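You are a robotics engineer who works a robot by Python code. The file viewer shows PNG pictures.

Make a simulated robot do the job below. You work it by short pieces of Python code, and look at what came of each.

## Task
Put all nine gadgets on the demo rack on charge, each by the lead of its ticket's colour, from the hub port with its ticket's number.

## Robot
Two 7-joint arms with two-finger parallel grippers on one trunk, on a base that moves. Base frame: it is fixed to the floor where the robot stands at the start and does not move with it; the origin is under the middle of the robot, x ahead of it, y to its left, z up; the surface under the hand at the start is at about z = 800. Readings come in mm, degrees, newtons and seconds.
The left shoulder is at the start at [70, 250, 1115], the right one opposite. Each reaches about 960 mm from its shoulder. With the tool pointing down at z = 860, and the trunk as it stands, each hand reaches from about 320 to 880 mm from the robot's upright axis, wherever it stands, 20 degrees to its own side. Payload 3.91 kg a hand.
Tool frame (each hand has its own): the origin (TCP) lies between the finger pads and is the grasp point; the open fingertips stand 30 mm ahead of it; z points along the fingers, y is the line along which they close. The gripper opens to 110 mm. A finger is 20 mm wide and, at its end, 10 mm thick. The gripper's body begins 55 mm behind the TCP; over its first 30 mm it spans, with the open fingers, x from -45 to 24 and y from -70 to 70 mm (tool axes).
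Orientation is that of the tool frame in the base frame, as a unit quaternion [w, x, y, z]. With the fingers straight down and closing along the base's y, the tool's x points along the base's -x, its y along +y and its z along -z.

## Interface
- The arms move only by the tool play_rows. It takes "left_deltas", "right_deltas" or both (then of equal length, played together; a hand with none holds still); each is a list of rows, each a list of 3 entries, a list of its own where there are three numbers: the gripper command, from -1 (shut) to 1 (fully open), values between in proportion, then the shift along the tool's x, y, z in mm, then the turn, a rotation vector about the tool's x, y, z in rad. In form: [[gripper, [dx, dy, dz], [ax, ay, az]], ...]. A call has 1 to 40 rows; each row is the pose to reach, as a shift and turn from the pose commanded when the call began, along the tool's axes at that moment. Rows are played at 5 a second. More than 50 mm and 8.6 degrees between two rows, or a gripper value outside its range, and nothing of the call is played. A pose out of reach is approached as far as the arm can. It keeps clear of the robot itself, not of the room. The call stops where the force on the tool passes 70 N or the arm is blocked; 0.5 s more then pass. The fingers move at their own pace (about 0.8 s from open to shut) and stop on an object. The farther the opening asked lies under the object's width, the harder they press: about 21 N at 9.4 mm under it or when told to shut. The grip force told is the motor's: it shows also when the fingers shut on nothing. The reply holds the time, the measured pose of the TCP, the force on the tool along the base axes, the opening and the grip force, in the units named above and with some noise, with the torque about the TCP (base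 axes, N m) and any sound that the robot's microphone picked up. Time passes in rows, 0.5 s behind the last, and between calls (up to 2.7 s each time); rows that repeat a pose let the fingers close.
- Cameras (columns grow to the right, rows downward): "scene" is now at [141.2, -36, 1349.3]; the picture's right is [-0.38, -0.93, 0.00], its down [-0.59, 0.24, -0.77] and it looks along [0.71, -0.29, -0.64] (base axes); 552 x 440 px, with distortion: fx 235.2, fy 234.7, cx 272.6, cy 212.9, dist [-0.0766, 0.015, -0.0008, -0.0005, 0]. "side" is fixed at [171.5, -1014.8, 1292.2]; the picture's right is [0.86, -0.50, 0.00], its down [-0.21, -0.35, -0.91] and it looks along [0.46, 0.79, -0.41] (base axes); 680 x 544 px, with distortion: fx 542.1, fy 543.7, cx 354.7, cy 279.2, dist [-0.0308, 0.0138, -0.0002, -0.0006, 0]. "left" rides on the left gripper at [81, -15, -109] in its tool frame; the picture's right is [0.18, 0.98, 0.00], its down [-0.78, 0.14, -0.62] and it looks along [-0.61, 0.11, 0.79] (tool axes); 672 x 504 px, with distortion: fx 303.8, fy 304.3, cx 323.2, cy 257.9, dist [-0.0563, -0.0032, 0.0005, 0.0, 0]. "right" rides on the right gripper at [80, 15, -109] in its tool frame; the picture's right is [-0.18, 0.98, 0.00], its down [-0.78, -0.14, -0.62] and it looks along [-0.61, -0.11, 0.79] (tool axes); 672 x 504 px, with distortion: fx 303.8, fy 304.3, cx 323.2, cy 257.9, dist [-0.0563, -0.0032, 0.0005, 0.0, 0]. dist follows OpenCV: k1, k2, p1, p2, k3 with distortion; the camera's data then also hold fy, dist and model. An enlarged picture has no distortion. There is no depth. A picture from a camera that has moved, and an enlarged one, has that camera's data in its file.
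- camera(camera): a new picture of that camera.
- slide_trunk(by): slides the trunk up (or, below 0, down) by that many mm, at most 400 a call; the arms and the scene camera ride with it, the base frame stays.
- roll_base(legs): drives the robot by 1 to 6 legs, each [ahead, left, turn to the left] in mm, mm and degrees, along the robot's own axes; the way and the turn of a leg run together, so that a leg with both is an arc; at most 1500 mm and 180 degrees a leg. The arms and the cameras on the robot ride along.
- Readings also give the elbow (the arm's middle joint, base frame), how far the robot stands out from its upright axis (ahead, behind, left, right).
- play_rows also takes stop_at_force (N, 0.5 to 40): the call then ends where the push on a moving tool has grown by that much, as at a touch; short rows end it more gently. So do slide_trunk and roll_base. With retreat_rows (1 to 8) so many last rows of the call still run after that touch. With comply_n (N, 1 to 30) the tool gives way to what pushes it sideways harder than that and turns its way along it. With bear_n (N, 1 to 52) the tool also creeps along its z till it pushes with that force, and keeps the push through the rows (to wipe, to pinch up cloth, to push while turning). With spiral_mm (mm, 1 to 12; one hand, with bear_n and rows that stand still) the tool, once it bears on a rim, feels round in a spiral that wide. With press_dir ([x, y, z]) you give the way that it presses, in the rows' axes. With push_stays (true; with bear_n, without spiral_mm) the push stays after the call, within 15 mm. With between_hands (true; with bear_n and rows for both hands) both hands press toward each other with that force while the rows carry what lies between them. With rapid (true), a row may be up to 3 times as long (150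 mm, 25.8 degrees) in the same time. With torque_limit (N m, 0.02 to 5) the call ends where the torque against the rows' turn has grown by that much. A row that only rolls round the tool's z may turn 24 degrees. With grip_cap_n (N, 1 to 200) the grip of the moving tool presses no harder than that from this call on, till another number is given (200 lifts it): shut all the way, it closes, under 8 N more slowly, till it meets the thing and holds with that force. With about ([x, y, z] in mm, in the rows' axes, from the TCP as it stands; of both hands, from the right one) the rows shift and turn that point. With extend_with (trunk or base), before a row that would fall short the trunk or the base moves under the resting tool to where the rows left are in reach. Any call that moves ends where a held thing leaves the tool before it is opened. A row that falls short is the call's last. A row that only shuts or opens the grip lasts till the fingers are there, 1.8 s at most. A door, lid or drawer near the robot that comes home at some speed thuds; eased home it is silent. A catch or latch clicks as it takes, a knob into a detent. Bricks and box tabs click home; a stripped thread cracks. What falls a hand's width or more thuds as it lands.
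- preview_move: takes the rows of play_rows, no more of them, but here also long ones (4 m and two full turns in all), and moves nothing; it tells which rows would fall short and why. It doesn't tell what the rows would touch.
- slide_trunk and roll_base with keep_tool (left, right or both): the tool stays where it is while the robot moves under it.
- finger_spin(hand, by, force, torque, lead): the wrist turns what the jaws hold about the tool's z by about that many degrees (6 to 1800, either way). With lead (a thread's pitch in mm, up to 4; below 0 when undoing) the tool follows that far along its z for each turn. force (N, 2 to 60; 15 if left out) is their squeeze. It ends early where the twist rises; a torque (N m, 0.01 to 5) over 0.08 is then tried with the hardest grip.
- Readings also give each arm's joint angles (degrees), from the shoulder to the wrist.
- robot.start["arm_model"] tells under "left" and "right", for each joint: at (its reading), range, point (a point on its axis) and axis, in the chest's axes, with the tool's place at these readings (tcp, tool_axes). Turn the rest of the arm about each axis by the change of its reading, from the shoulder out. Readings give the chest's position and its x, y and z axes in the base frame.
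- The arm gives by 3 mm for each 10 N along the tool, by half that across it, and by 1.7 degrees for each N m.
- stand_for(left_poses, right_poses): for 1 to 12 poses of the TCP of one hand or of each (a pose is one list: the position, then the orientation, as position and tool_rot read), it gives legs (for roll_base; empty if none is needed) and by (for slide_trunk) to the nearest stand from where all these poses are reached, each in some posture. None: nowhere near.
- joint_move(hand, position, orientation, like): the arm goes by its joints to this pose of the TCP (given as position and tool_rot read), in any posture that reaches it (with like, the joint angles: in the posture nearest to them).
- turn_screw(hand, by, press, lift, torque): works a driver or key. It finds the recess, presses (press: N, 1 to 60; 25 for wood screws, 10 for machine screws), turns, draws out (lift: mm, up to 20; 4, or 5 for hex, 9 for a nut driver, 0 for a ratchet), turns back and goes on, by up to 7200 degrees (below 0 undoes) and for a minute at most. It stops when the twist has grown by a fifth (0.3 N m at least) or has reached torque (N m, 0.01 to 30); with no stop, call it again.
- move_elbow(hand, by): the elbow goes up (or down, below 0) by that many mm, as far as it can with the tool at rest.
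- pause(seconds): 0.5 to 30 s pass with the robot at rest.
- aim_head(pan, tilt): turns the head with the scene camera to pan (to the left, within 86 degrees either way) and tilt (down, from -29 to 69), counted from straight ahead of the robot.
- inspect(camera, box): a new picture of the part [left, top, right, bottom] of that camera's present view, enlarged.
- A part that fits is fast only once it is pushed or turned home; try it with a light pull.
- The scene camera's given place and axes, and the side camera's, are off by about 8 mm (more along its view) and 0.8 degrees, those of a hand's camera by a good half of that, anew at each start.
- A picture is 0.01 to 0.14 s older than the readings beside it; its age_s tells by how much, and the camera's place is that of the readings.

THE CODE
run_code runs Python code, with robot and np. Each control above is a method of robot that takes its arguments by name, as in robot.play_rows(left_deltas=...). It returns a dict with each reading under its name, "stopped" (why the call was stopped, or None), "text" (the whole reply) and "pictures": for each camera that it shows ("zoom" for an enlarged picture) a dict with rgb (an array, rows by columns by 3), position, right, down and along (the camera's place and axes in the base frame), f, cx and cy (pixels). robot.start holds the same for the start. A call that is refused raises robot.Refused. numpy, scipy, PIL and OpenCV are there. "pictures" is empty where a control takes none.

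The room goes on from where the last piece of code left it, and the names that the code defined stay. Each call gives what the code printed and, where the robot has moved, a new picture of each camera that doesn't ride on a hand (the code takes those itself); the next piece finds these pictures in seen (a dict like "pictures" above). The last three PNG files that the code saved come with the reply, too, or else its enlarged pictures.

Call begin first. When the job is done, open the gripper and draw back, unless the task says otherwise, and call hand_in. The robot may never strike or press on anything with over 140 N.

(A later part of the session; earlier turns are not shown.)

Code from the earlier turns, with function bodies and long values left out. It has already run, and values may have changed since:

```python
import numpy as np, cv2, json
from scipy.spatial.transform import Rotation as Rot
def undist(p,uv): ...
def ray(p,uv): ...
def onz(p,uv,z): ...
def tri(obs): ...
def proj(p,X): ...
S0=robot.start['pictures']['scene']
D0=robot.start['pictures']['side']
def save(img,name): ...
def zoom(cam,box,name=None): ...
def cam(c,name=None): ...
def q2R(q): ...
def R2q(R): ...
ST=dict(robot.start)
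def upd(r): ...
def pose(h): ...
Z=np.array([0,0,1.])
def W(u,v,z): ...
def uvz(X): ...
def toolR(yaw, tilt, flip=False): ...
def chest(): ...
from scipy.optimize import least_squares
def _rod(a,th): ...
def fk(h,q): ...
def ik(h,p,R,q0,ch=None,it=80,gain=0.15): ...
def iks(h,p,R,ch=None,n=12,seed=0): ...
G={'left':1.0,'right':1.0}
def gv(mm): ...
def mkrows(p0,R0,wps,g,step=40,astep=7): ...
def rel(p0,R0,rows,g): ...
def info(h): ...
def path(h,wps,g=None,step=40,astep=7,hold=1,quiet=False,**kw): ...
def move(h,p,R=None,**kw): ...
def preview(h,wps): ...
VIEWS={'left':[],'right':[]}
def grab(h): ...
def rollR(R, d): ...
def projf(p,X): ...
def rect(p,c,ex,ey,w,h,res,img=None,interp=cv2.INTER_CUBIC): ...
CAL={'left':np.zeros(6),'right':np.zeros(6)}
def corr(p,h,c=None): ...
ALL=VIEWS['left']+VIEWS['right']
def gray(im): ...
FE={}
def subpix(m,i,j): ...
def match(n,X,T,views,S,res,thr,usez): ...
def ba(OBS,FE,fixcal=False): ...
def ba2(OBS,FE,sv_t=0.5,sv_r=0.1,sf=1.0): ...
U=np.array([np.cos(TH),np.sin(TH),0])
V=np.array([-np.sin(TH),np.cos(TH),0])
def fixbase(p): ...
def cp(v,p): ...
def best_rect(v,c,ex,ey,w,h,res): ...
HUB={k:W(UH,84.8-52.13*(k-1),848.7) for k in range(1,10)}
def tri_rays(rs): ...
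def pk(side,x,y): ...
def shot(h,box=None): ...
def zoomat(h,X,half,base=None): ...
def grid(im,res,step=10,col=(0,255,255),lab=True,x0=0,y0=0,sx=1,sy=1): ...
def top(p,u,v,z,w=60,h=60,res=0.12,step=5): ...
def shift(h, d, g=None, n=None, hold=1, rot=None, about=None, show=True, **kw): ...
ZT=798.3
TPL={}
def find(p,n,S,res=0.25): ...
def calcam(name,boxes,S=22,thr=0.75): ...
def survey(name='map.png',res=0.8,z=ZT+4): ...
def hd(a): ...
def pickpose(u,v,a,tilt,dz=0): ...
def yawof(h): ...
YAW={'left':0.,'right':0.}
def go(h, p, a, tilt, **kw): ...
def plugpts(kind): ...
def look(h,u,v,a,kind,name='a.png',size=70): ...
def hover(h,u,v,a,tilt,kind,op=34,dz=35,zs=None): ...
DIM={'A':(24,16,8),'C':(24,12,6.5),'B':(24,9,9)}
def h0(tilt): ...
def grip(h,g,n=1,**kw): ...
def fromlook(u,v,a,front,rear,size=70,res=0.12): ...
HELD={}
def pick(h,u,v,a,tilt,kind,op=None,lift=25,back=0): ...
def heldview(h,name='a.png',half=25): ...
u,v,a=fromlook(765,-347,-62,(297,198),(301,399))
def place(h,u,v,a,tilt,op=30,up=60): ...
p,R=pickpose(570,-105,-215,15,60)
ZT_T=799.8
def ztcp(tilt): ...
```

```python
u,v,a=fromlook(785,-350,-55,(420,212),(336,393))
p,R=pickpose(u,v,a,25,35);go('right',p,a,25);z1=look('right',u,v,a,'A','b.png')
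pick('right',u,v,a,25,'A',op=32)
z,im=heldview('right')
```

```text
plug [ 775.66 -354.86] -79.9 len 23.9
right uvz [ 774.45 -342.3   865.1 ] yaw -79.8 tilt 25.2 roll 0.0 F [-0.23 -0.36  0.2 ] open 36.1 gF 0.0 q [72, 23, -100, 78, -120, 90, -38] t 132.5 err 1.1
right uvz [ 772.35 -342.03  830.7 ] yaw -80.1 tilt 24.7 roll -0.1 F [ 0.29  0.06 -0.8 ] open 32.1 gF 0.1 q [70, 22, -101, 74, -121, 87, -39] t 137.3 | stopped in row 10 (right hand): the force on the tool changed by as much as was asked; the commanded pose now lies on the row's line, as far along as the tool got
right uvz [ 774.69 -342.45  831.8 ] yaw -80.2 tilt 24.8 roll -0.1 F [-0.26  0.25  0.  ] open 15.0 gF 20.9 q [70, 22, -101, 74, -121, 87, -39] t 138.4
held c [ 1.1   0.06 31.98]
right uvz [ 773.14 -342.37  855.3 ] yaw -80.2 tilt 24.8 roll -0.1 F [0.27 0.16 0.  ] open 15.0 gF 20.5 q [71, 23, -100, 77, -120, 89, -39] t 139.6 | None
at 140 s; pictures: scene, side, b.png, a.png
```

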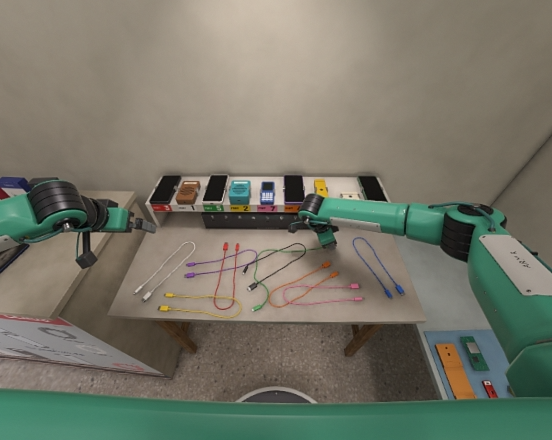

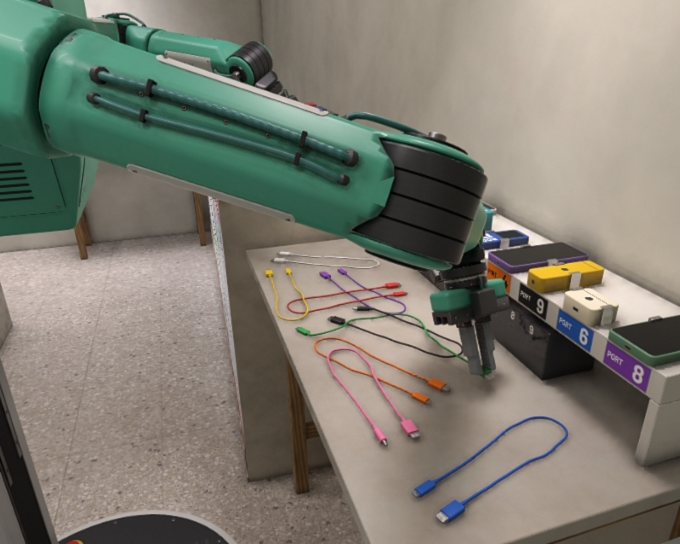

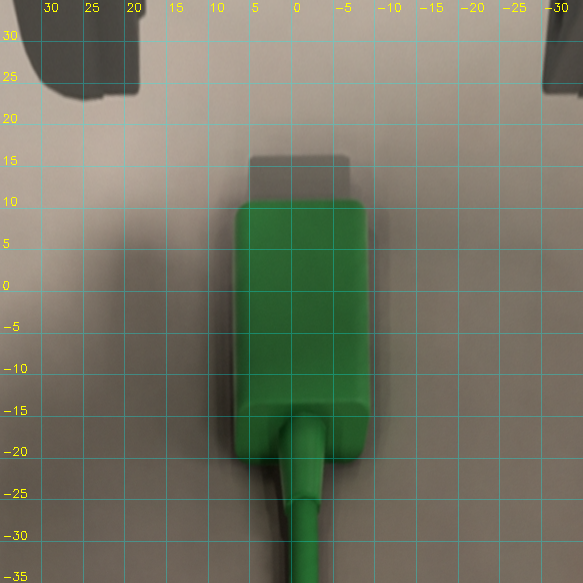

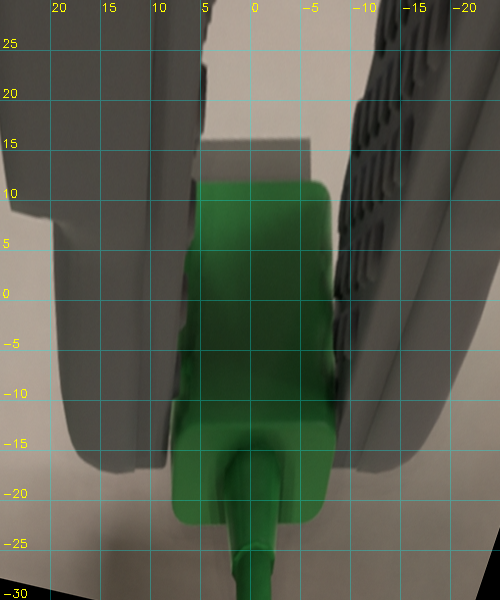

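```python
TIP={'A':19.5,'C':18.5,'B':20}
def tipof(h,p0=None,R0=None):
    if p0 is None:p0,R0=pose(h)
    H=HELD[h];return p0+R0@(H['c']+H['f']*TIP[H['kind']])
def insR(h):
    # tool orientation with the plug's axis along U and the tool's y level
    f=HELD[h]['f'];y=np.array([0,1.,0]);y=y-f*(f@y);y/=np.linalg.norm(y)
    return np.stack([U,V,Z],1)@np.stack([f,y,np.cross(f,y)],0)
def prepose(h,port,gap):
    R=insR(h);H=HELD[h];return port-U*gap-R@(H['c']+H['f']*TIP[H['kind']]),R
HELD['right']['c'][1]=-0.2
go('right',W(760,-260,890),-20,25,step=20)
p,R=prepose('right',HUB[5],40);move('right',p+Z*5,R,step=20);YAW['right']=0
p,R=prepose('right',HUB[5],10);move('right',p,R,step=10)
move('left',W(740,60,900),toolR(-50,38),g=1);YAW['left']=-50
print(uvz(tipof('right')),uvz(HUB[5]))
zr=zoomat('right',HUB[5]-U*8,25);zl=zoomat('left',HUB[5]-U*20,30)
def mark(z,pts,col=(0,255,255)):
    im=z['rgb'].copy()
    for q in projf(z,np.array(pts)): cv2.circle(im,(int(round(q[0])),int(round(q[1]))),2,col,-1)
    return im
t=tipof('right')
pts=[HUB[5]+a*V*7.2+b*Z*3.4 for a in(1,-1) for b in(1,-1)]+[t+a*V*6+b*Z*2.25 for a in(1,-1) for b in(1,-1)]
save(np.hstack([mark(zr,pts)[::-1,::-1][:500],mark(zl,pts)[::-1,::-1][:500]]),'a.png')
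```

```text
right uvz [ 760.18 -261.82  890.3 ] yaw -20.0 tilt 24.9 roll 0.3 F [-0.63  0.07  0.  ] open 14.9 gF 21.0 q [78, 24, -108, 94, -130, 72, -77] t 142.0 err 1.8
right uvz [ 799.41 -121.84  883.7 ] yaw 0.2 tilt 24.9 roll -0.2 F [ 0.29  0.06 -0.2 ] open 14.9 gF 21.1 q [77, 8, -107, 76, -125, 63, -97] t 144.2 err 1.9
right uvz [ 832.18 -124.14  878.4 ] yaw -0.3 tilt 24.7 roll 0.2 F [-0.38 -1.61 -0.5 ] open 14.9 gF 21.0 q [77, 6, -106, 68, -122, 61, -102] t 145.4 err 2.0
left uvz [739.89  58.57 902.7 ] yaw -49.7 tilt 38.2 roll -0.0 F [-0.76 -0.77  0.1 ] open 110.0 gF 0.0 q [83, 51, -118, 101, -110, 21, -169] t 147.8 err 3.1
[ 863.95 -124.64  849.15] [ 872.13 -123.72  848.7 ]
at 148 s; pictures: scene, side, a.png
```

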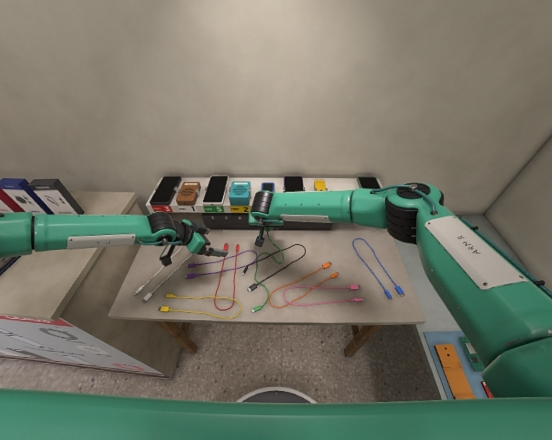

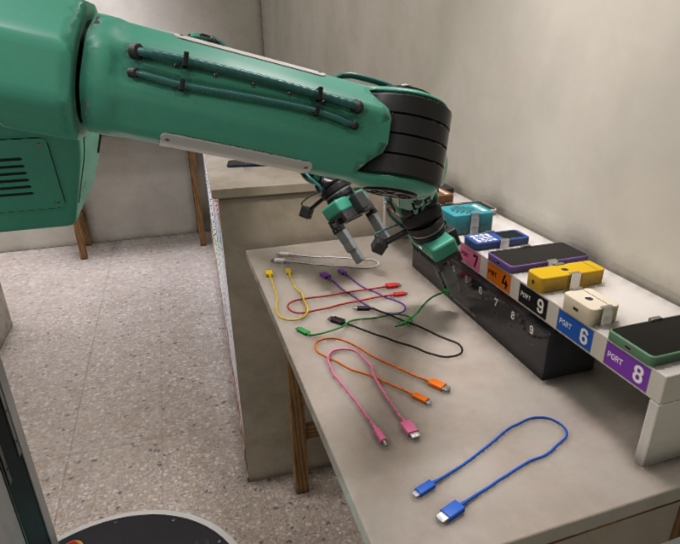

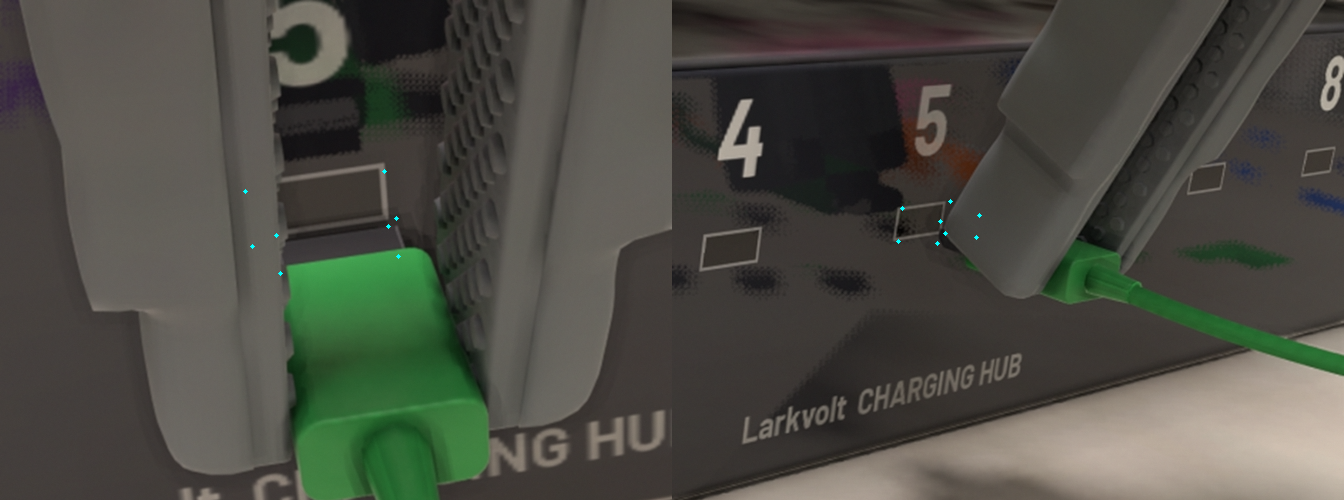

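```python
z,im=heldview('right',None,half=18)
zl=zoomat('left',HUB[5]-U*22,20)
p0,R0=pose('right');c=p0+R0@HELD['right']['c']
sv=grid(rect(zl,c+V*8,-U,-Z,70,60,0.1),0.1,step=5,sx=-1,sy=-1)
g=(255*(im/255.)**0.6).astype(np.uint8);sv=(255*(sv/255.)**0.6).astype(np.uint8)
save(np.hstack([g,sv]),'a.png')
```

```text
at 148 s; pictures: a.png
```

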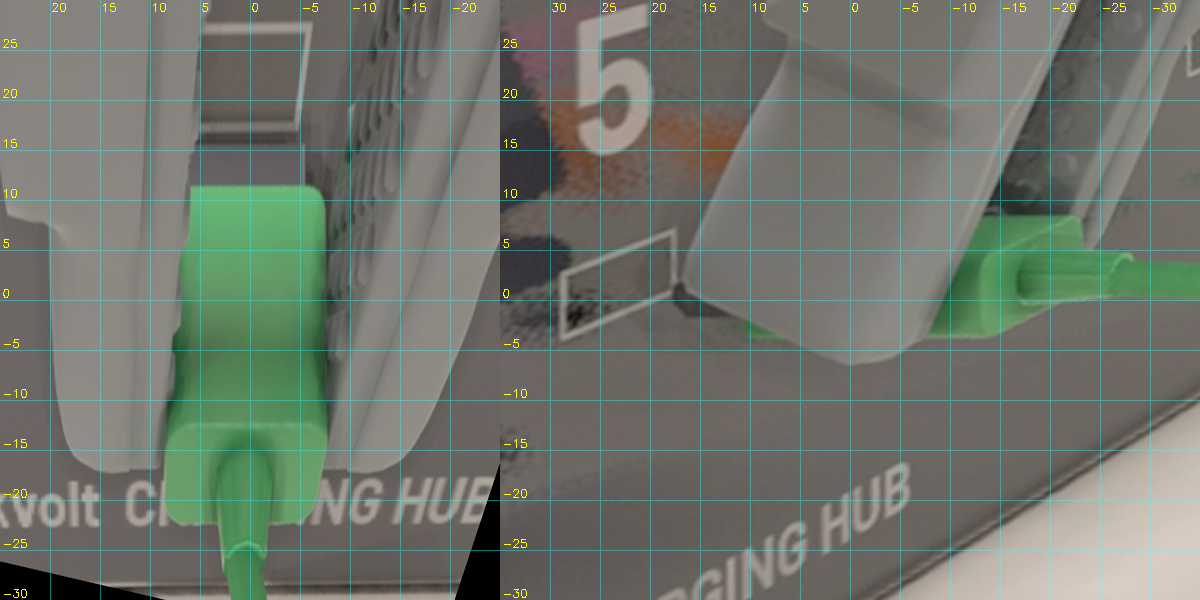

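```python
MNT={}
for h in('left','right'):
    ts=[v['tR'].T@(v['position']-v['tp']) for v in VIEWS[h]];As=[v['tR'].T@np.array([v['right'],v['down'],v['along']]).T for v in VIEWS[h]]
    MNT[h]=(np.mean(ts,0),Rot.from_matrix(As).mean().as_matrix());print(MNT[h][0],np.std(ts,0))
def toolfrom(q,h):
    # tool pose from a corrected picture
    A2=np.array([q['right'],q['down'],q['along']]).T;c=CAL[h];A=A2@Rot.from_rotvec(c[3:]/100).as_matrix().T
    R=A@MNT[h][1].T;return q['position']-A@c[:3]-R@MNT[h][0],R
TP=np.median([gray(best_rect(ALL[i],HUB[k],-V,-Z,19,11,0.25)) for i,k in[(9,1),(5,3),(5,4),(5,5),(5,6),(7,4),(7,5),(17,5),(19,9)]],0).astype(np.float32)
for k in range(1,10): FE['p%d'%k]=HUB[k];TPL['p%d'%k]=TP
def register(h,port,names=None,thr=0.8,verbose=True):
    b=shot(h);uv=projf(b,port[None])[0];y0=np.clip(uv[1]-95,0,300)
    ps=[shot(h,[x0,y0,x0+240,y0+180]) for x0 in np.clip([uv[0]-270,uv[0]-120,uv[0]+30],0,430)]
    ob=[]
    for p in ps:
        for n in (names or FE):
            f=find(p,n,4)
            if f and f[1]>thr: ob.append((p,n,f[0]))
    fn=lambda x:np.r_[np.concatenate([(projf(corr(p,h,x),FE[n][None])[0]-uv)/0.5 for p,n,uv in ob]),x[:3]/0.8,x[3:]/0.25]
    x=least_squares(fn,np.zeros(6),loss='soft_l1').x if ob else np.zeros(6)
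    if verbose: print('reg',sorted(set(o[1] for o in ob)),x,round(float(np.median(np.abs(fn(x)[:-6])))*.5,2) if ob else '')
    q=corr(ps[1],h,x);return toolfrom(q,h),x
def offset(h,port,verbose=True):
    (p0,R0),x=register(h,port,verbose=verbose);e=uvz(port-tipof(h,p0,R0));f=uvz(R0@HELD[h]['f']);y=uvz(R0[:,1])
    ang=np.degrees([-y[2],f[2],-f[1]])
    if verbose: print('to go',e,'turn',ang)
    return e,ang
HELD['right']['c'][1]=0.0
upd(robot.pause(seconds=0.5))
e,ang=offset('right',HUB[5])
shift('right',(e[0]-4,e[1],e[2]),hold=2)
e,ang=offset('right',HUB[5])
```

```text
[  80.3   -14.87 -108.09] [0.7  1.1  0.64]
[  80.32   15.03 -108.97] [0.68 0.92 1.06]
reg ['h3', 'h4', 'h6', 'h7', 'p3', 'p4', 'p6', 'p7', 'p8'] [-0.26 -0.8  -0.06  0.04  0.08  0.  ] 0.23
to go [ 8.38 -0.34  1.14] turn [-0.21 -0.1   0.28]
right uvz [ 836.91 -124.78  877.6 ] yaw -0.3 tilt 24.8 roll 0.2 F [0.78 0.67 0.6 ] open 14.9 gF 21.5 q [76, 5, -106, 67, -122, 60, -103] t 149.0 | None
reg ['h3', 'h4', 'h6', 'h7', 'p3', 'p4', 'p6', 'p7', 'p8'] [ 1.17 -0.79  1.51  0.07  0.13 -0.01] 0.25
to go [ 4.94 -0.26  0.42] turn [-0.21 -0.04  0.26]
at 149 s; pictures: scene, side, 265_zoom.png, 266_zoom.png, 267_zoom.png
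```

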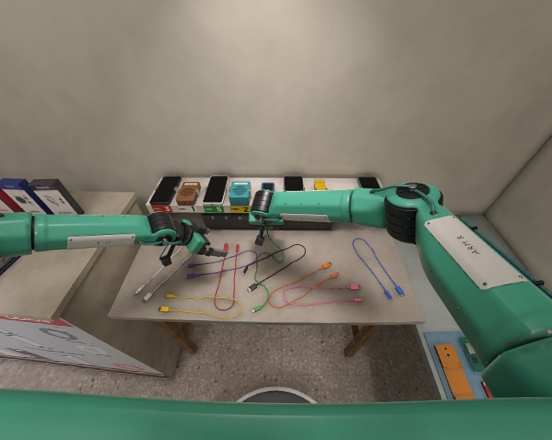

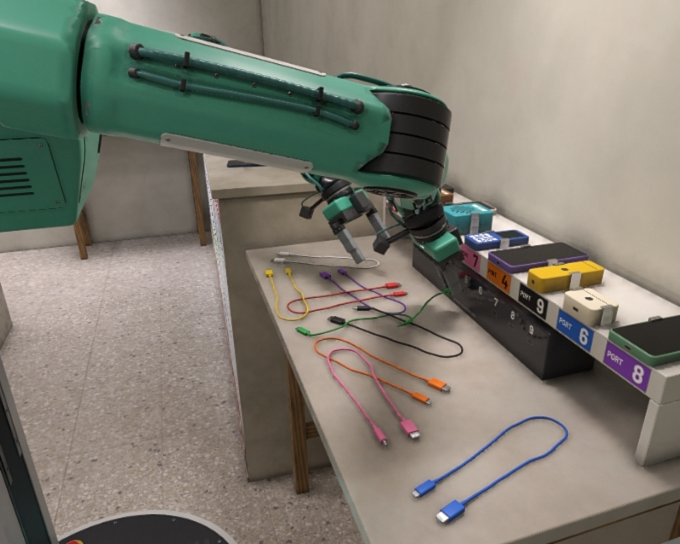

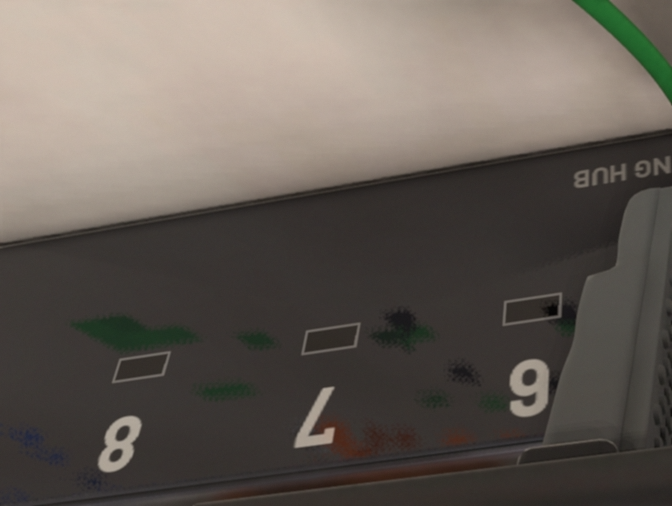

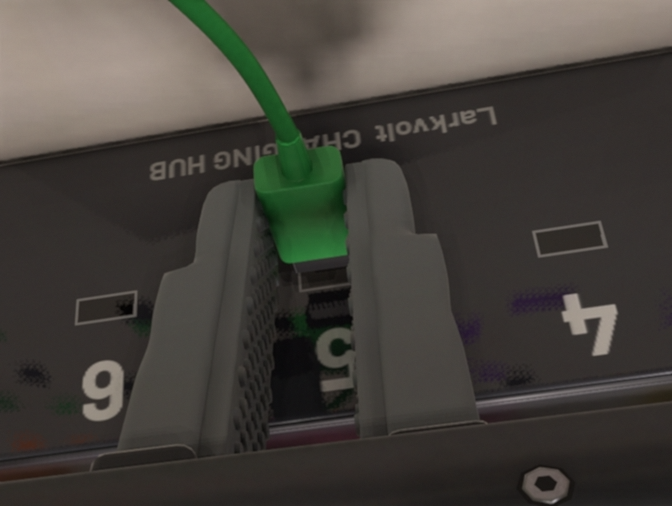

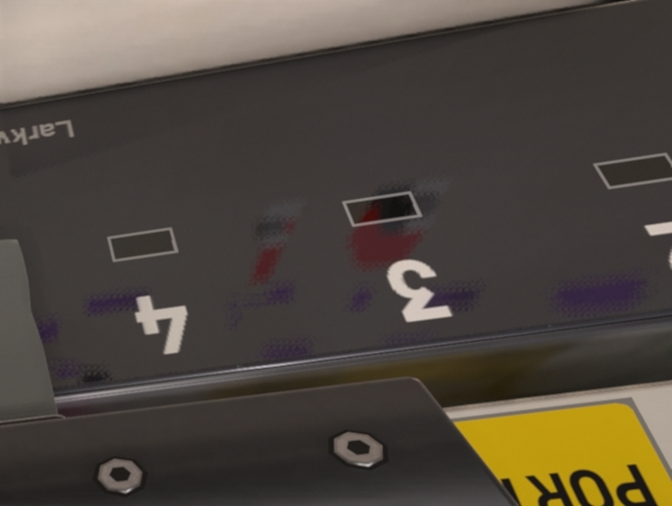

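```python
def both(port,h,name='a.png'):
    ims=[]
    for k in('right','left'):
        if k==h or np.linalg.norm(pose(k)[0]-port)<330:
            z=zoomat(k,port-U*12,28);ims.append((255*(z['rgb'][::-1,::-1][:500]/255.)**0.7).astype(np.uint8))
    save(np.hstack(ims),name)
shift('right',(0,e[1],e[2]),hold=1)
r=shift('right',(15,0,0),n=15,hold=0,stop_at_force=8);print([l for l in r['text'].split('\n') if 'sound' in l or 'heard' in l or 'right_torque' in l])
r=upd(robot.pause(seconds=0.6));print(info('right'))
e,ang=offset('right',HUB[5]);both(HUB[5],'right')
```

```text
right uvz [ 834.2  -123.52  879.8 ] yaw -0.3 tilt 24.7 roll 0.2 F [ 0.3   0.98 -0.3 ] open 14.9 gF 20.8 q [76, 5, -106, 67, -122, 60, -103] t 149.5 | None
right uvz [ 844.86 -122.7   878.2 ] yaw -0.1 tilt 24.5 roll -0.1 F [-0.62 -0.95  0.5 ] open 14.9 gF 21.0 q [76, 4, -106, 64, -121, 60, -105] t 153.1 | stopped in row 15 (right hand): the force on the tool changed by as much as was asked; the commanded pose now lies on the row's line, as far along as the tool got
['right_torque: [0.0, 0.02, -0.01]']
right uvz [ 844.86 -122.7   878.2 ] yaw -0.1 tilt 24.5 roll 0.0 F [-1.35  1.56 -0.1 ] open 14.9 gF 20.9 q [76, 4, -106, 64, -121, 60, -105] t 153.7
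reg ['h3', 'h4', 'h6', 'h7', 'p3', 'p4', 'p6', 'p7', 'p8'] [-0.28 -1.09  0.18  0.05  0.15 -0.06] 0.26
to go [-5.23 -0.64  0.57] turn [-0.07 -0.17  0.04]
at 154 s; pictures: scene, side, a.png
```

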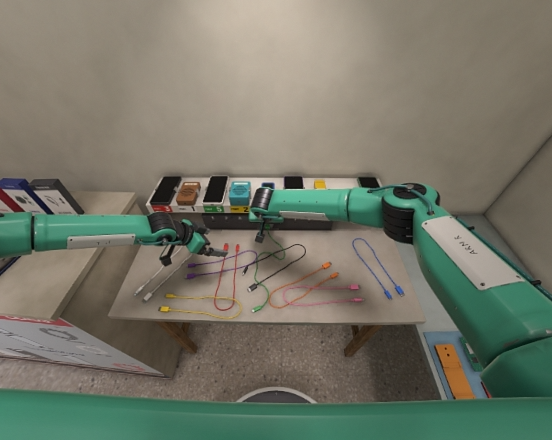

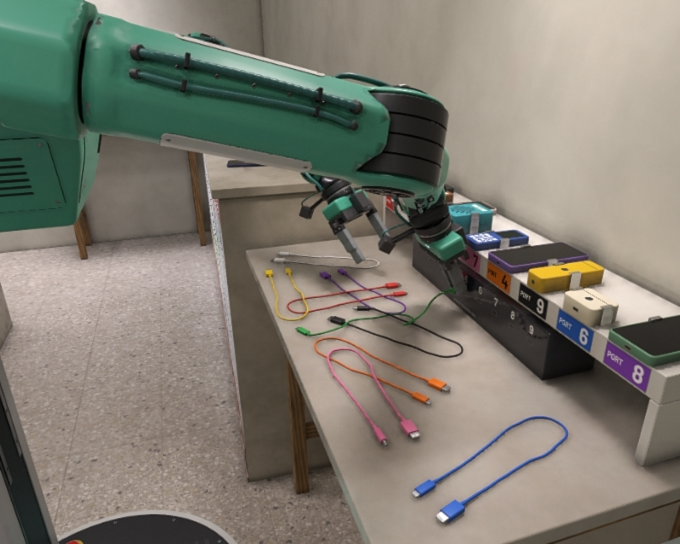

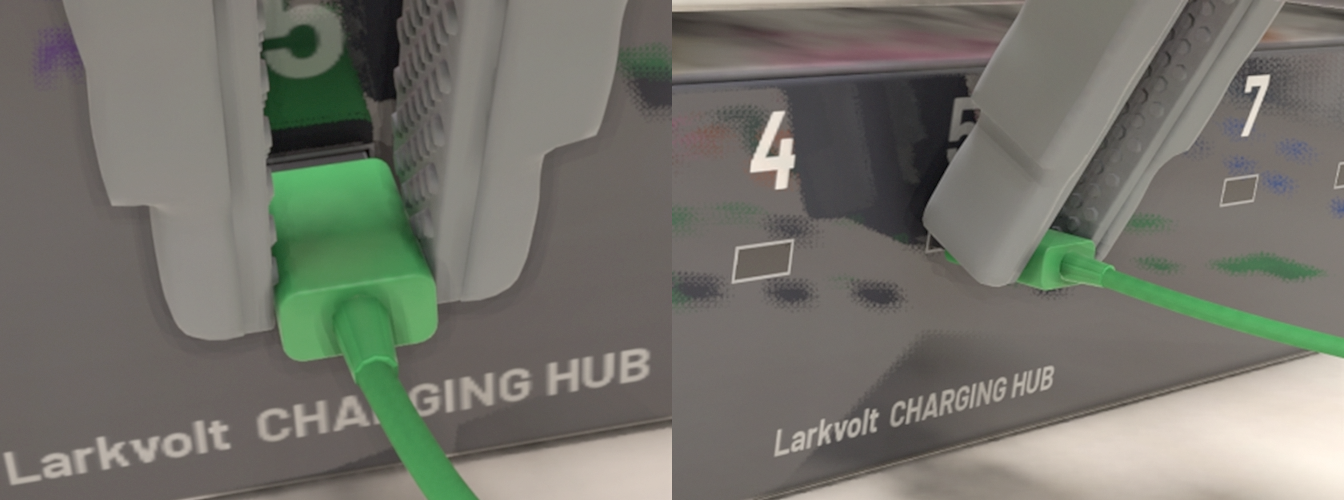

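```python
def gam(im,g=0.6): return (255*(im/255.)**g).astype(np.uint8)
def heldview(h,name=None,half=18):
    p0,R0=pose(h);H=HELD[h];z=zoomat(h,p0+R0@(H['c']+H['f']*5),half);p0,R0=toolfrom(z,h)
    c=p0+R0@H['c'];f=R0@H['f'];l=R0[:,1];n=np.cross(f,l)
    im=grid(gam(rect(z,c+n*DIM[H['kind']][2]/2,-l,-f,36,60,0.1)),0.1,step=5,sx=-1,sy=-1)
    if name: save(im,name)
    return z,im
def sideview(o,port,dv):
    _,x=register(o,port);z=corr(zoomat(o,port-U*15,22),o,x)
    return grid(gam(rect(z,port+V*dv-U*15,-U,-Z,60,60,0.1)),0.1,step=5,x0=-15,sx=-1,sy=-1)
z,im=heldview('right');save(np.hstack([im,sideview('left',HUB[5],7.5)]),'a.png')
```

```text
reg ['h2', 'h3', 'h4', 'h7', 'h8', 'h9', 'p1', 'p2', 'p3', 'p4', 'p7', 'p8'] [-0.84 -0.16 -1.8  -0.1   0.03  0.06] 0.22
at 154 s; pictures: a.png
```

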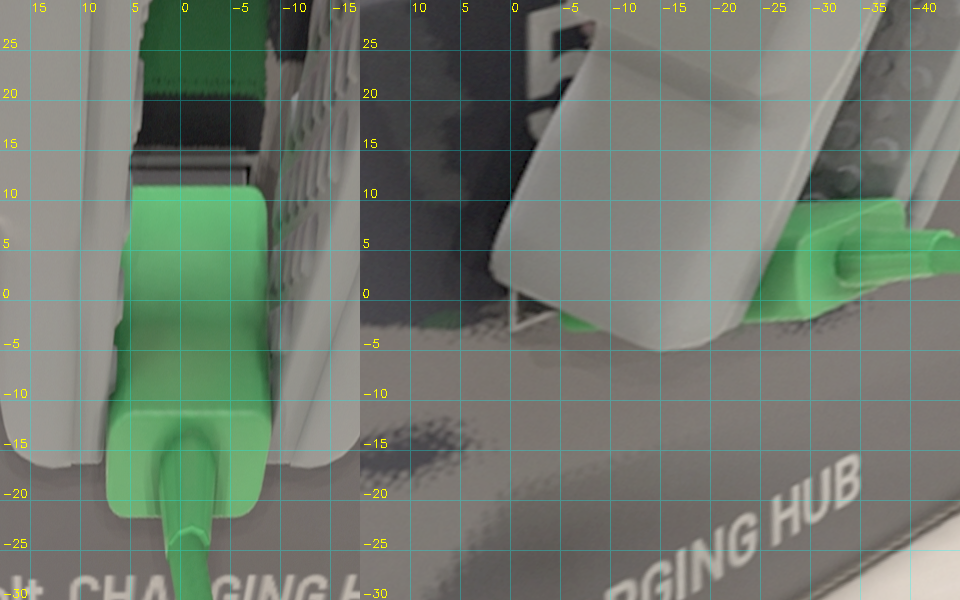

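```python
def F(h): return uvz(ST[h+'_force'])
def sounds(r):
    s=[l for l in r['text'].split('\n') if any(w in l.lower() for w in('sound','heard','click','thud','microphone'))]
    if s: print('SOUND',s)
shift('right',(0,-0.3,-1.2),hold=2)
for i in range(9):
    r=shift('right',(1,0,0),hold=3,show=False);sounds(r);print(i+1,F('right'),uvz(pose('right')[0]),uvz(ST['right_torque']),r['stopped'])
    if F('right')[0]<-15: break
z,im=heldview('right');save(np.hstack([im,sideview('left',HUB[5],7.5)]),'a.png')
```

```text
right uvz [ 844.78 -122.82  878.2 ] yaw 0.0 tilt 24.6 roll 0.0 F [-0.41  1.45  0.  ] open 14.9 gF 20.8 q [76, 5, -106, 65, -121, 59, -105] t 154.3 | None
1 [-2.25  3.41  1.8 ] [ 844.9 -122.9  878.2] [0.08 0.07 0.06] None
2 [-5.55  1.59  1.1 ] [ 844.88 -122.8   878.3 ] [0.02 0.11 0.09] None
3 [-7.36  1.01  2.5 ] [ 844.97 -122.78  878.3 ] [ 0.03  0.11 -0.01] None
4 [-9.05  0.75  0.4 ] [ 845.39 -122.8   878.4 ] [0.04 0.21 0.01] None
5 [-10.78  -0.22   0.9 ] [ 846.91 -124.21  879.5 ] [0.03 0.28 0.02] None
6 [-10.99   0.75   1.4 ] [ 847.01 -124.19  879.5 ] [0.02 0.32 0.04] None
7 [-10.04   0.14   2.4 ] [ 849.42 -123.99  878.5 ] [0.02 0.2  0.03] None
SOUND ['heard: snap']
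8 [-9.87  0.78  1.4 ] [ 849.52 -123.97  877.3 ] [0.02 0.25 0.02] None
9 [-10.19   0.82   1.4 ] [ 850.91 -124.29  879.4 ] [0.06 0.23 0.  ] None
reg ['h2', 'h3', 'h4', 'h7', 'p1', 'p2', 'p3', 'p4', 'p7', 'p8'] [-1.95 -0.64 -0.54 -0.1   0.05 -0.12] 0.24
at 162 s; pictures: scene, side, a.png
```

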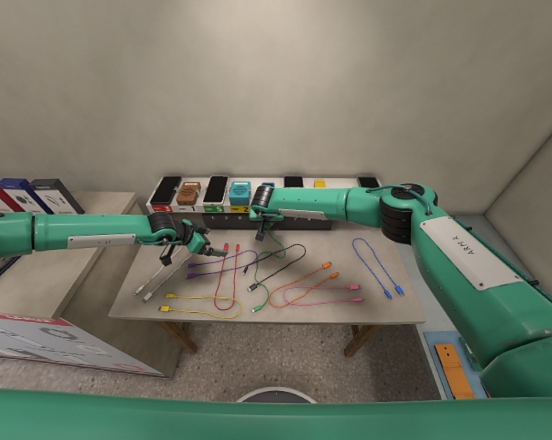

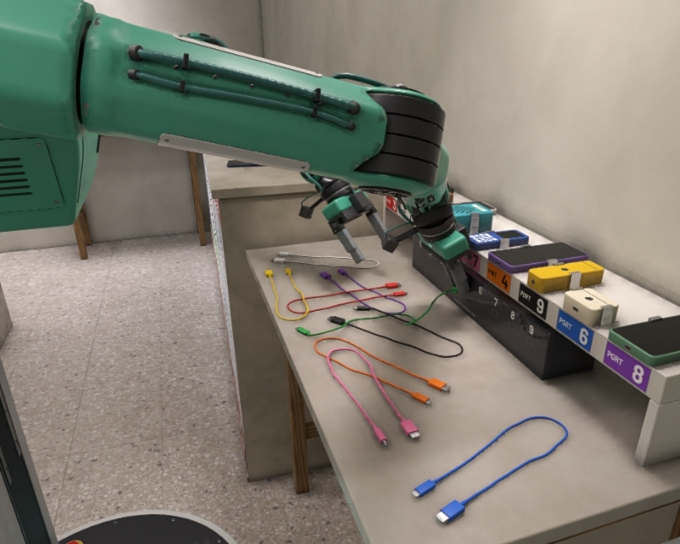

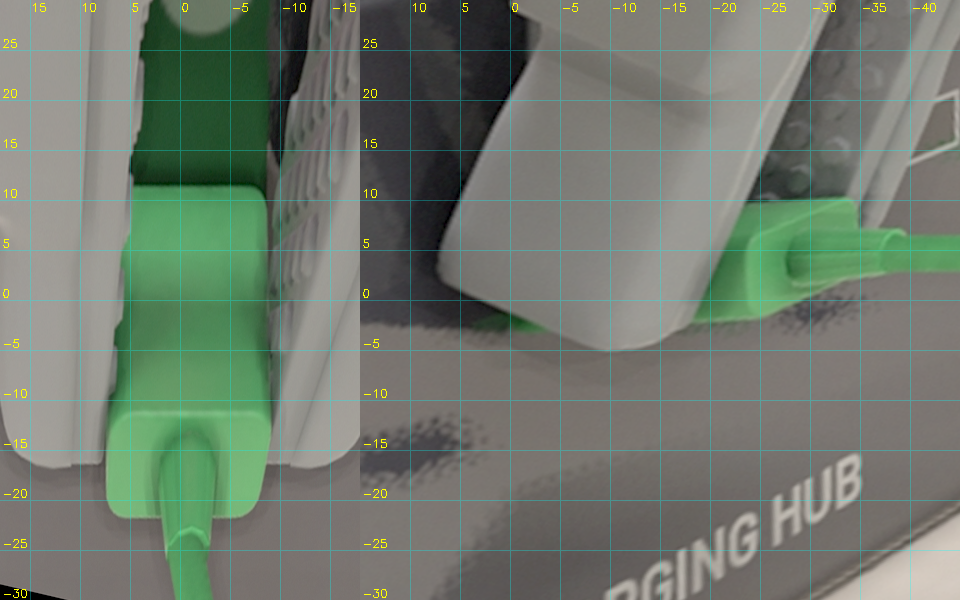

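```python
for i in range(3):
    r=shift('right',(1,0,0),hold=3,show=False);sounds(r);print(i+1,F('right'),r['stopped'])
    if F('right')[0]<-14: break
e,ang=offset('right',HUB[5])
for i in range(12):
    r=shift('right',(-1,0,0),hold=3,show=False);sounds(r);print(-i-1,F('right'),r['stopped'])
    if F('right')[0]>2: break
e,ang=offset('right',HUB[5])
shift('right',(1,0,0),hold=2)
r=grip('right',gv(30),n=4);sounds(r)
shift('right',(-15,0,30),n=5)
z=zoomat('right',HUB[5]-U*12,28)
save(np.hstack([gam(z['rgb'][::-1,::-1][:500]),sideview('left',HUB[5],7.5)[50:550]]),'a.png')
```

```text
1 [-14.27   1.29   3.4 ] None
reg ['h3', 'h4', 'h6', 'h7', 'p3', 'p4', 'p6', 'p7', 'p8'] [-0.11 -0.88  2.16 -0.01  0.03 -0.02] 0.24
to go [-10.43  -0.59   0.92] turn [-0.14 -0.82 -0.  ]
-1 [-11.76   1.     1.2 ] None
-2 [-8.29  1.02  1.  ] None
-3 [-7.22  1.75  0.6 ] None
-4 [-2.44  2.35  0.  ] None
-5 [-0.8   1.36 -0.1 ] None
-6 [-0.69  2.31  0.3 ] None
-7 [2.32 3.55 0.1 ] None
reg ['h3', 'h4', 'h6', 'p3', 'p4', 'p6', 'p7', 'p8'] [ 0.24 -0.76  0.97  0.04  0.13  0.11] 0.2
to go [-10.48  -0.61   0.84] turn [-0.28 -0.01 -0.09]
right uvz [ 850.72 -124.33  879.1 ] yaw 0.1 tilt 24.7 roll 0.2 F [-0.49  2.35  0.2 ] open 14.9 gF 20.9 q [76, 4, -106, 63, -121, 59, -106] t 170.3 | None
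right uvz [ 835.11 -126.39  907.9 ] yaw 0.2 tilt 24.6 roll 0.2 F [-0.13 -0.33  0.7 ] open 30.0 gF 0.1 q [79, 7, -106, 70, -121, 62, -103] t 172.9 | None
reg ['h2', 'h3', 'h4', 'h5', 'h6', 'h7', 'p1', 'p2', 'p3', 'p4', 'p6', 'p7', 'p8'] [-2.04 -0.68 -0.71 -0.13  0.09 -0.1 ] 0.23
at 173 s; pictures: scene, side, a.png
```

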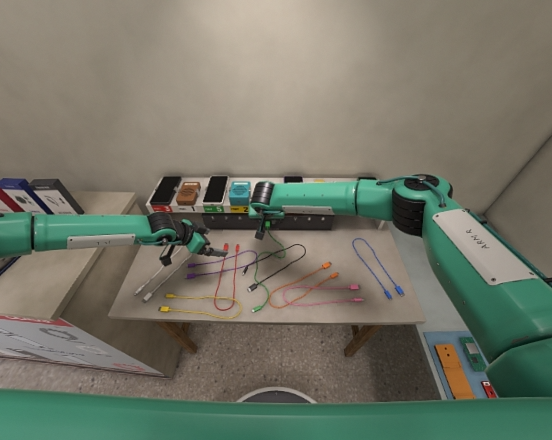

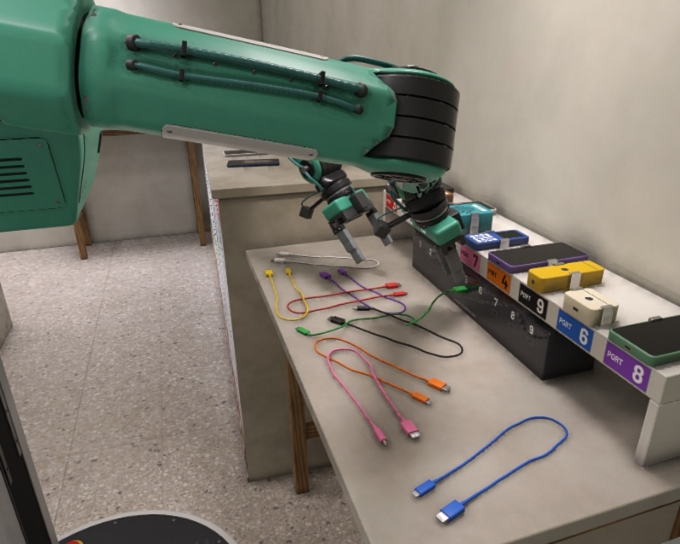

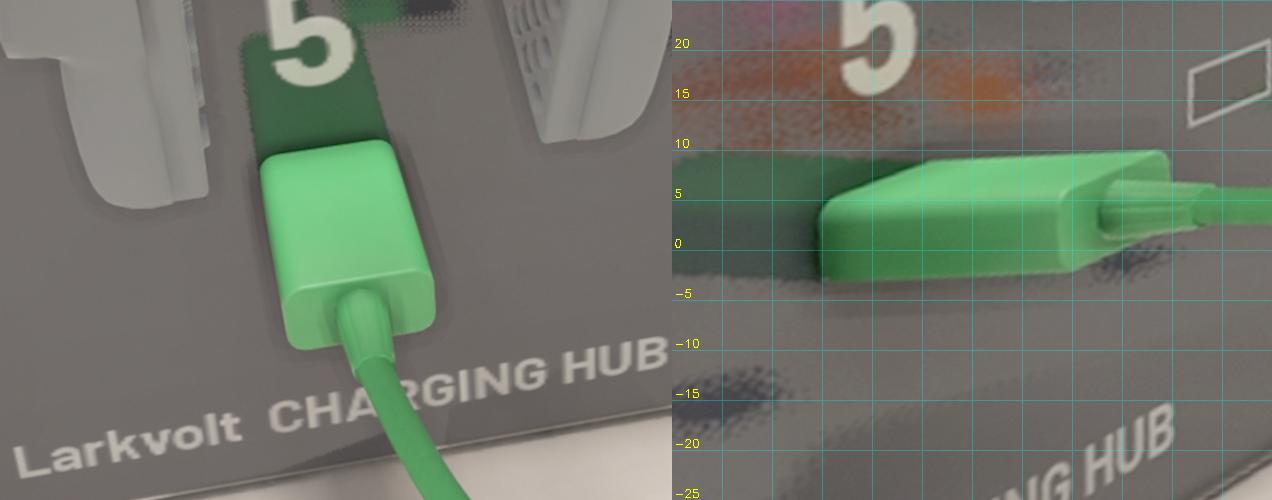

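```python
ZT=798.5
LAT={'right':-0.8,'left':0.0}
def pick(h,u,v,a,tilt,kind,op=None,lift=25,back=0):
    p,R=pickpose(u,v,a,tilt,7);p=p-hd(a)[0]*back
    if op: grip(h,gv(op))
    p0,R0=pose(h);move(h,np.r_[p[:2],p0[2]],R,quiet=True,hold=0);move(h,p,R,quiet=True,step=12);YAW[h]=a
    e=uvz(p-pose(h)[0])*0.6
    r=shift(h,(e[0],e[1],-12),n=12,hold=0,stop_at_force=4.5,show=False)
    if not r['stopped']: print('NO TOUCH');r=shift(h,(0,0,-3),n=3,hold=0,stop_at_force=4.5)
    dz=pose(h)[0][2]-ztcp(tilt);print('touch dz',round(dz,1))
    if dz>2.6: print('TOUCH HIGH');return False
    grip(h,-1,n=4);print(info(h))
    R0=toolR(0,tilt);c=U*(h0(tilt)+back)+V*LAT[h]+Z*(ZT+DIM[kind][2]/2-ztcp(tilt))
    HELD[h]=dict(kind=kind,tilt=tilt,c=R0.T@c,f=R0.T@U)
    if lift: shift(h,(0,0,lift),n=4,show=False)
    return True
def park(h):
    s=1 if h=='left' else -1
    p0=pose(h)[0];a=uvz(p0)
    if a[2]<960: move(h,W(min(a[0],770),a[1],980),quiet=True,hold=0)
    go(h,W(690,-135+s*400,1110),0,30,quiet=True)
park('left');park('right');survey()
```

```text
at 181 s; pictures: scene, side, map.png
```

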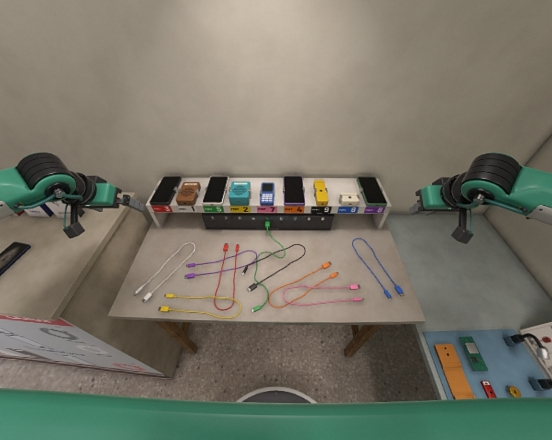

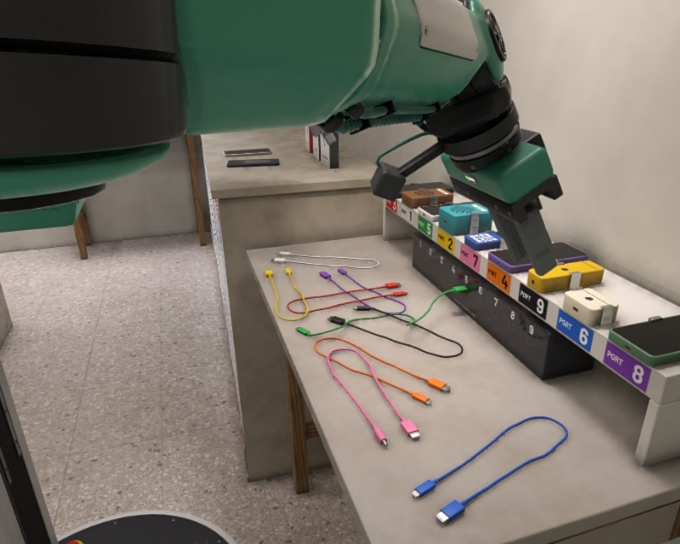

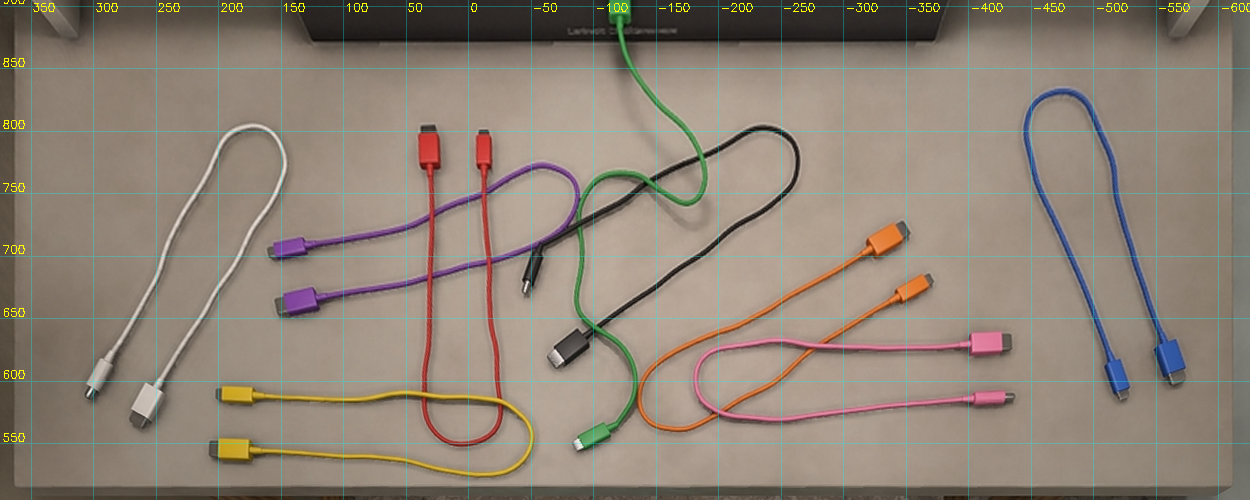

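```python
ims=[];HP={}
for pan,tilt in[(-55,50),(55,50)]:
    upd(robot.aim_head(pan=pan,tilt=tilt));HP[pan]=shot('scene') if False else corr(fixbase(cam('scene')),'scene');ims.append(HP[pan]['rgb'])
upd(robot.aim_head(pan=0,tilt=45))
save(np.hstack(ims),'a.png')
print(uvz(tri([(S0,(442,263)),(corr(fixbase(cam('scene')),'scene'),(427,333))])[0]))
print(uvz(tri([(S0,(129,170)),(D0,(392,176))])[0]),ST['stands out'])
```

```text
[ 495.88 -629.31  756.12]
[918.66 356.25 957.4 ] [588.0, 290.0, 715.0, 707.0]
at 186 s; pictures: scene, side, a.png
```

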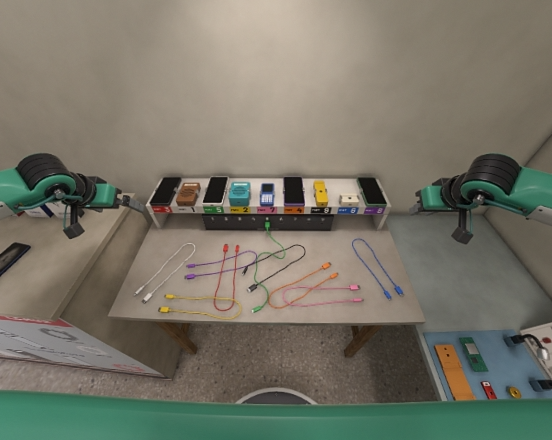

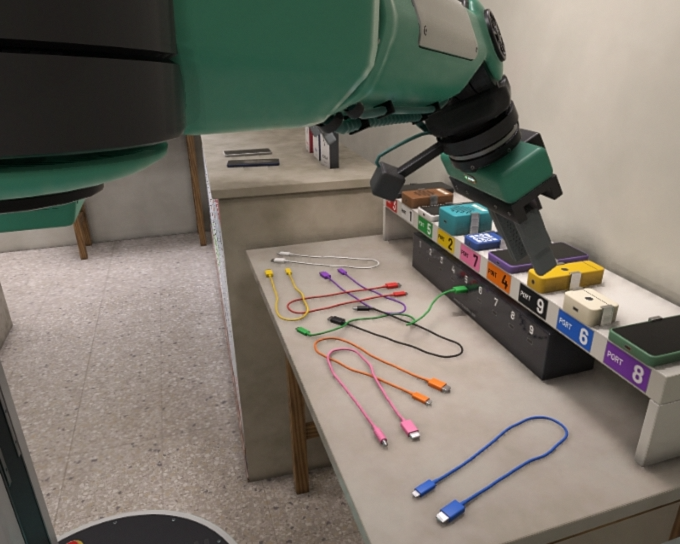

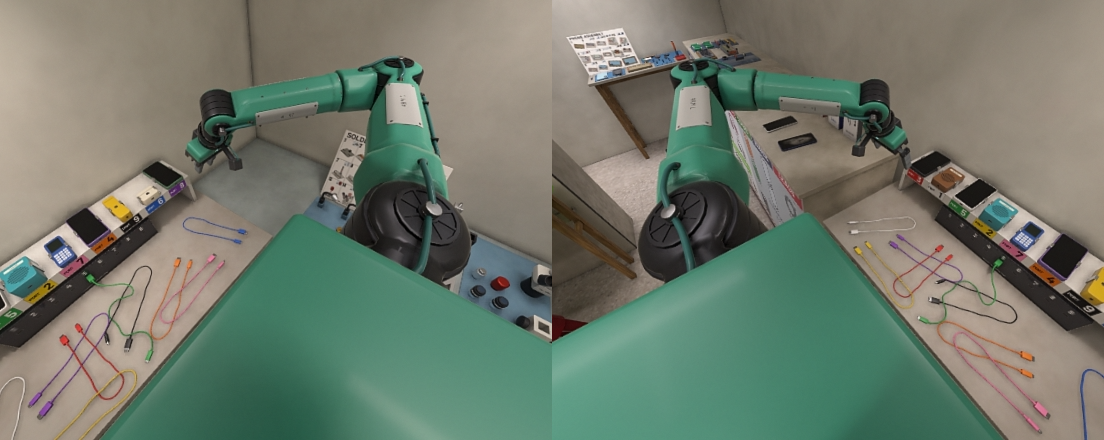

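```python
def survey(name='map.png',res=0.8,z=ZT+4):
    out=None;b=corr(fixbase(cam('scene')),'scene');args=(W(705,-125,z),-V,-U,1000,400,res);out=rect(b,*args)
    for v0,v1 in((380,30),(50,-300),(-280,-630)):
        uv=projf(b,np.array([W(u_,v_,z) for u_ in(505,905) for v_ in(v0,v1)]));lo=np.clip(uv.min(0),0,[500,400]);hi=np.clip(uv.max(0),lo+30,[551,439])
        p=corr(zoom('scene',[*lo,*hi]),'scene');im=rect(p,*args)
        H,Wd=p['rgb'].shape[:2];m=rect(p,*args,img=np.pad(np.ones((H-6,Wd-6),np.uint8),3),interp=cv2.INTER_NEAREST)>0;out[m]=im[m]
    save(grid(out,res,step=50,x0=-125,y0=705,sx=-1,sy=-1),name)
z=hover('left',665,135,101,25,'A',op=34)
```

```text
left uvz [666.84 123.11 862.9 ] yaw 100.9 tilt 25.2 roll 0.1 F [-0.09 -1.04  0.5 ] open 34.1 gF 0.1 q [74, 40, -107, 96, -114, 89, -16] t 191.2 err 2.4
at 191 s; pictures: scene, side, a.png
```

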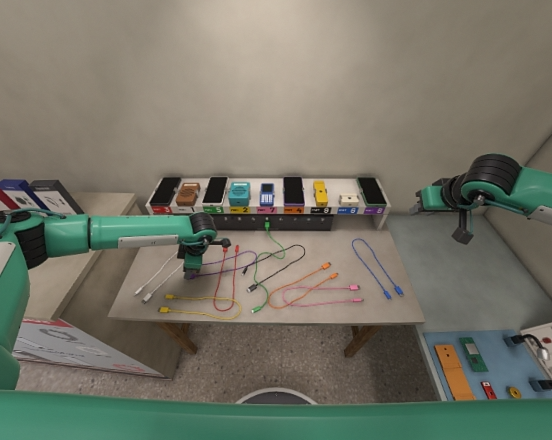

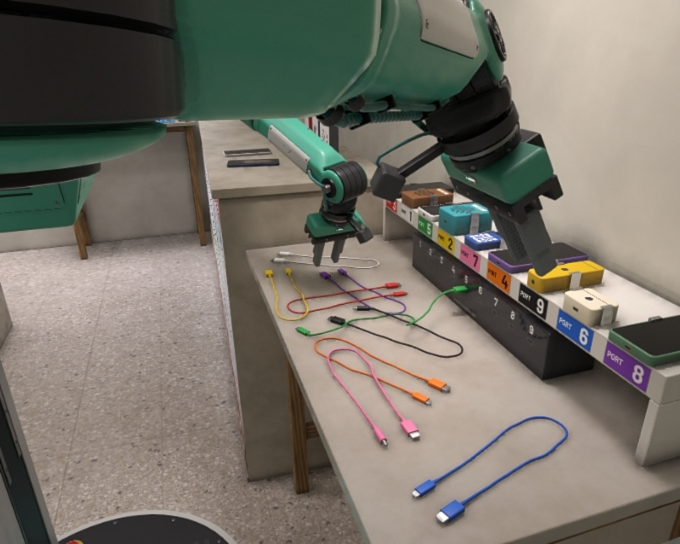

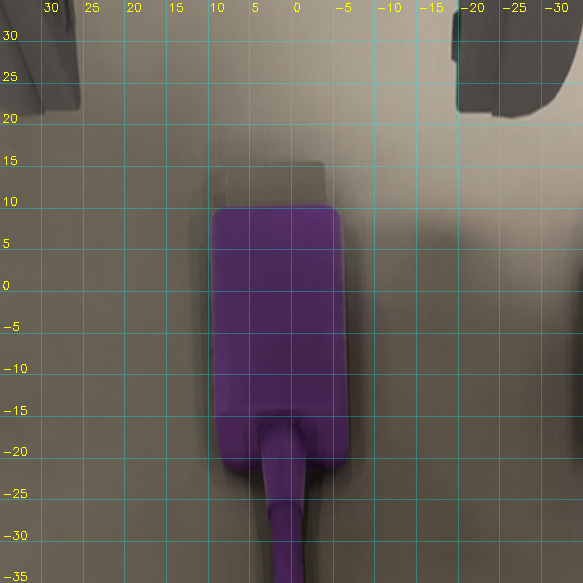

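```python
u,v,a=fromlook(665,135,101,(275,206),(281,407))
if pick('left',u,v,a,25,'A',op=32):
    heldview('left','a.png')
    go('left',W(660,230,875),100,25,step=15)
    go('left',W(660,290,1000),95,20,step=15)
    go('left',W(660,290,1080),90,20,step=15)
    survey()
```

```text
plug [663.82 132.88] 102.7 len 24.1
touch dz 2.1
left uvz [667.44 121.71 832.1 ] yaw 103.0 tilt 24.8 roll 0.1 F [0.74 0.36 1.7 ] open 15.0 gF 21.4 q [71, 38, -107, 92, -115, 87, -14] t 196.8
left uvz [659.   229.38 874.8 ] yaw 99.9 tilt 25.2 roll -0.1 F [ 0.34 -0.64  1.1 ] open 15.0 gF 21.1 q [75, 52, -107, 99, -117, 85, -26] t 200.2 err 1.2
left uvz [660.44 290.99 999.7 ] yaw 95.0 tilt 20.1 roll 0.1 F [ 0.98 -0.3  -0.3 ] open 15.0 gF 21.0 q [87, 66, -103, 106, -109, 90, -42] t 202.7 err 1.1
left uvz [ 659.84  289.95 1081.6 ] yaw 90.1 tilt 19.9 roll 0.2 F [0.64 0.34 0.3 ] open 15.0 gF 21.4 q [94, 68, -99, 109, -106, 98, -49] t 204.4 err 1.6
at 205 s; pictures: scene, side, a.png, map.png
```

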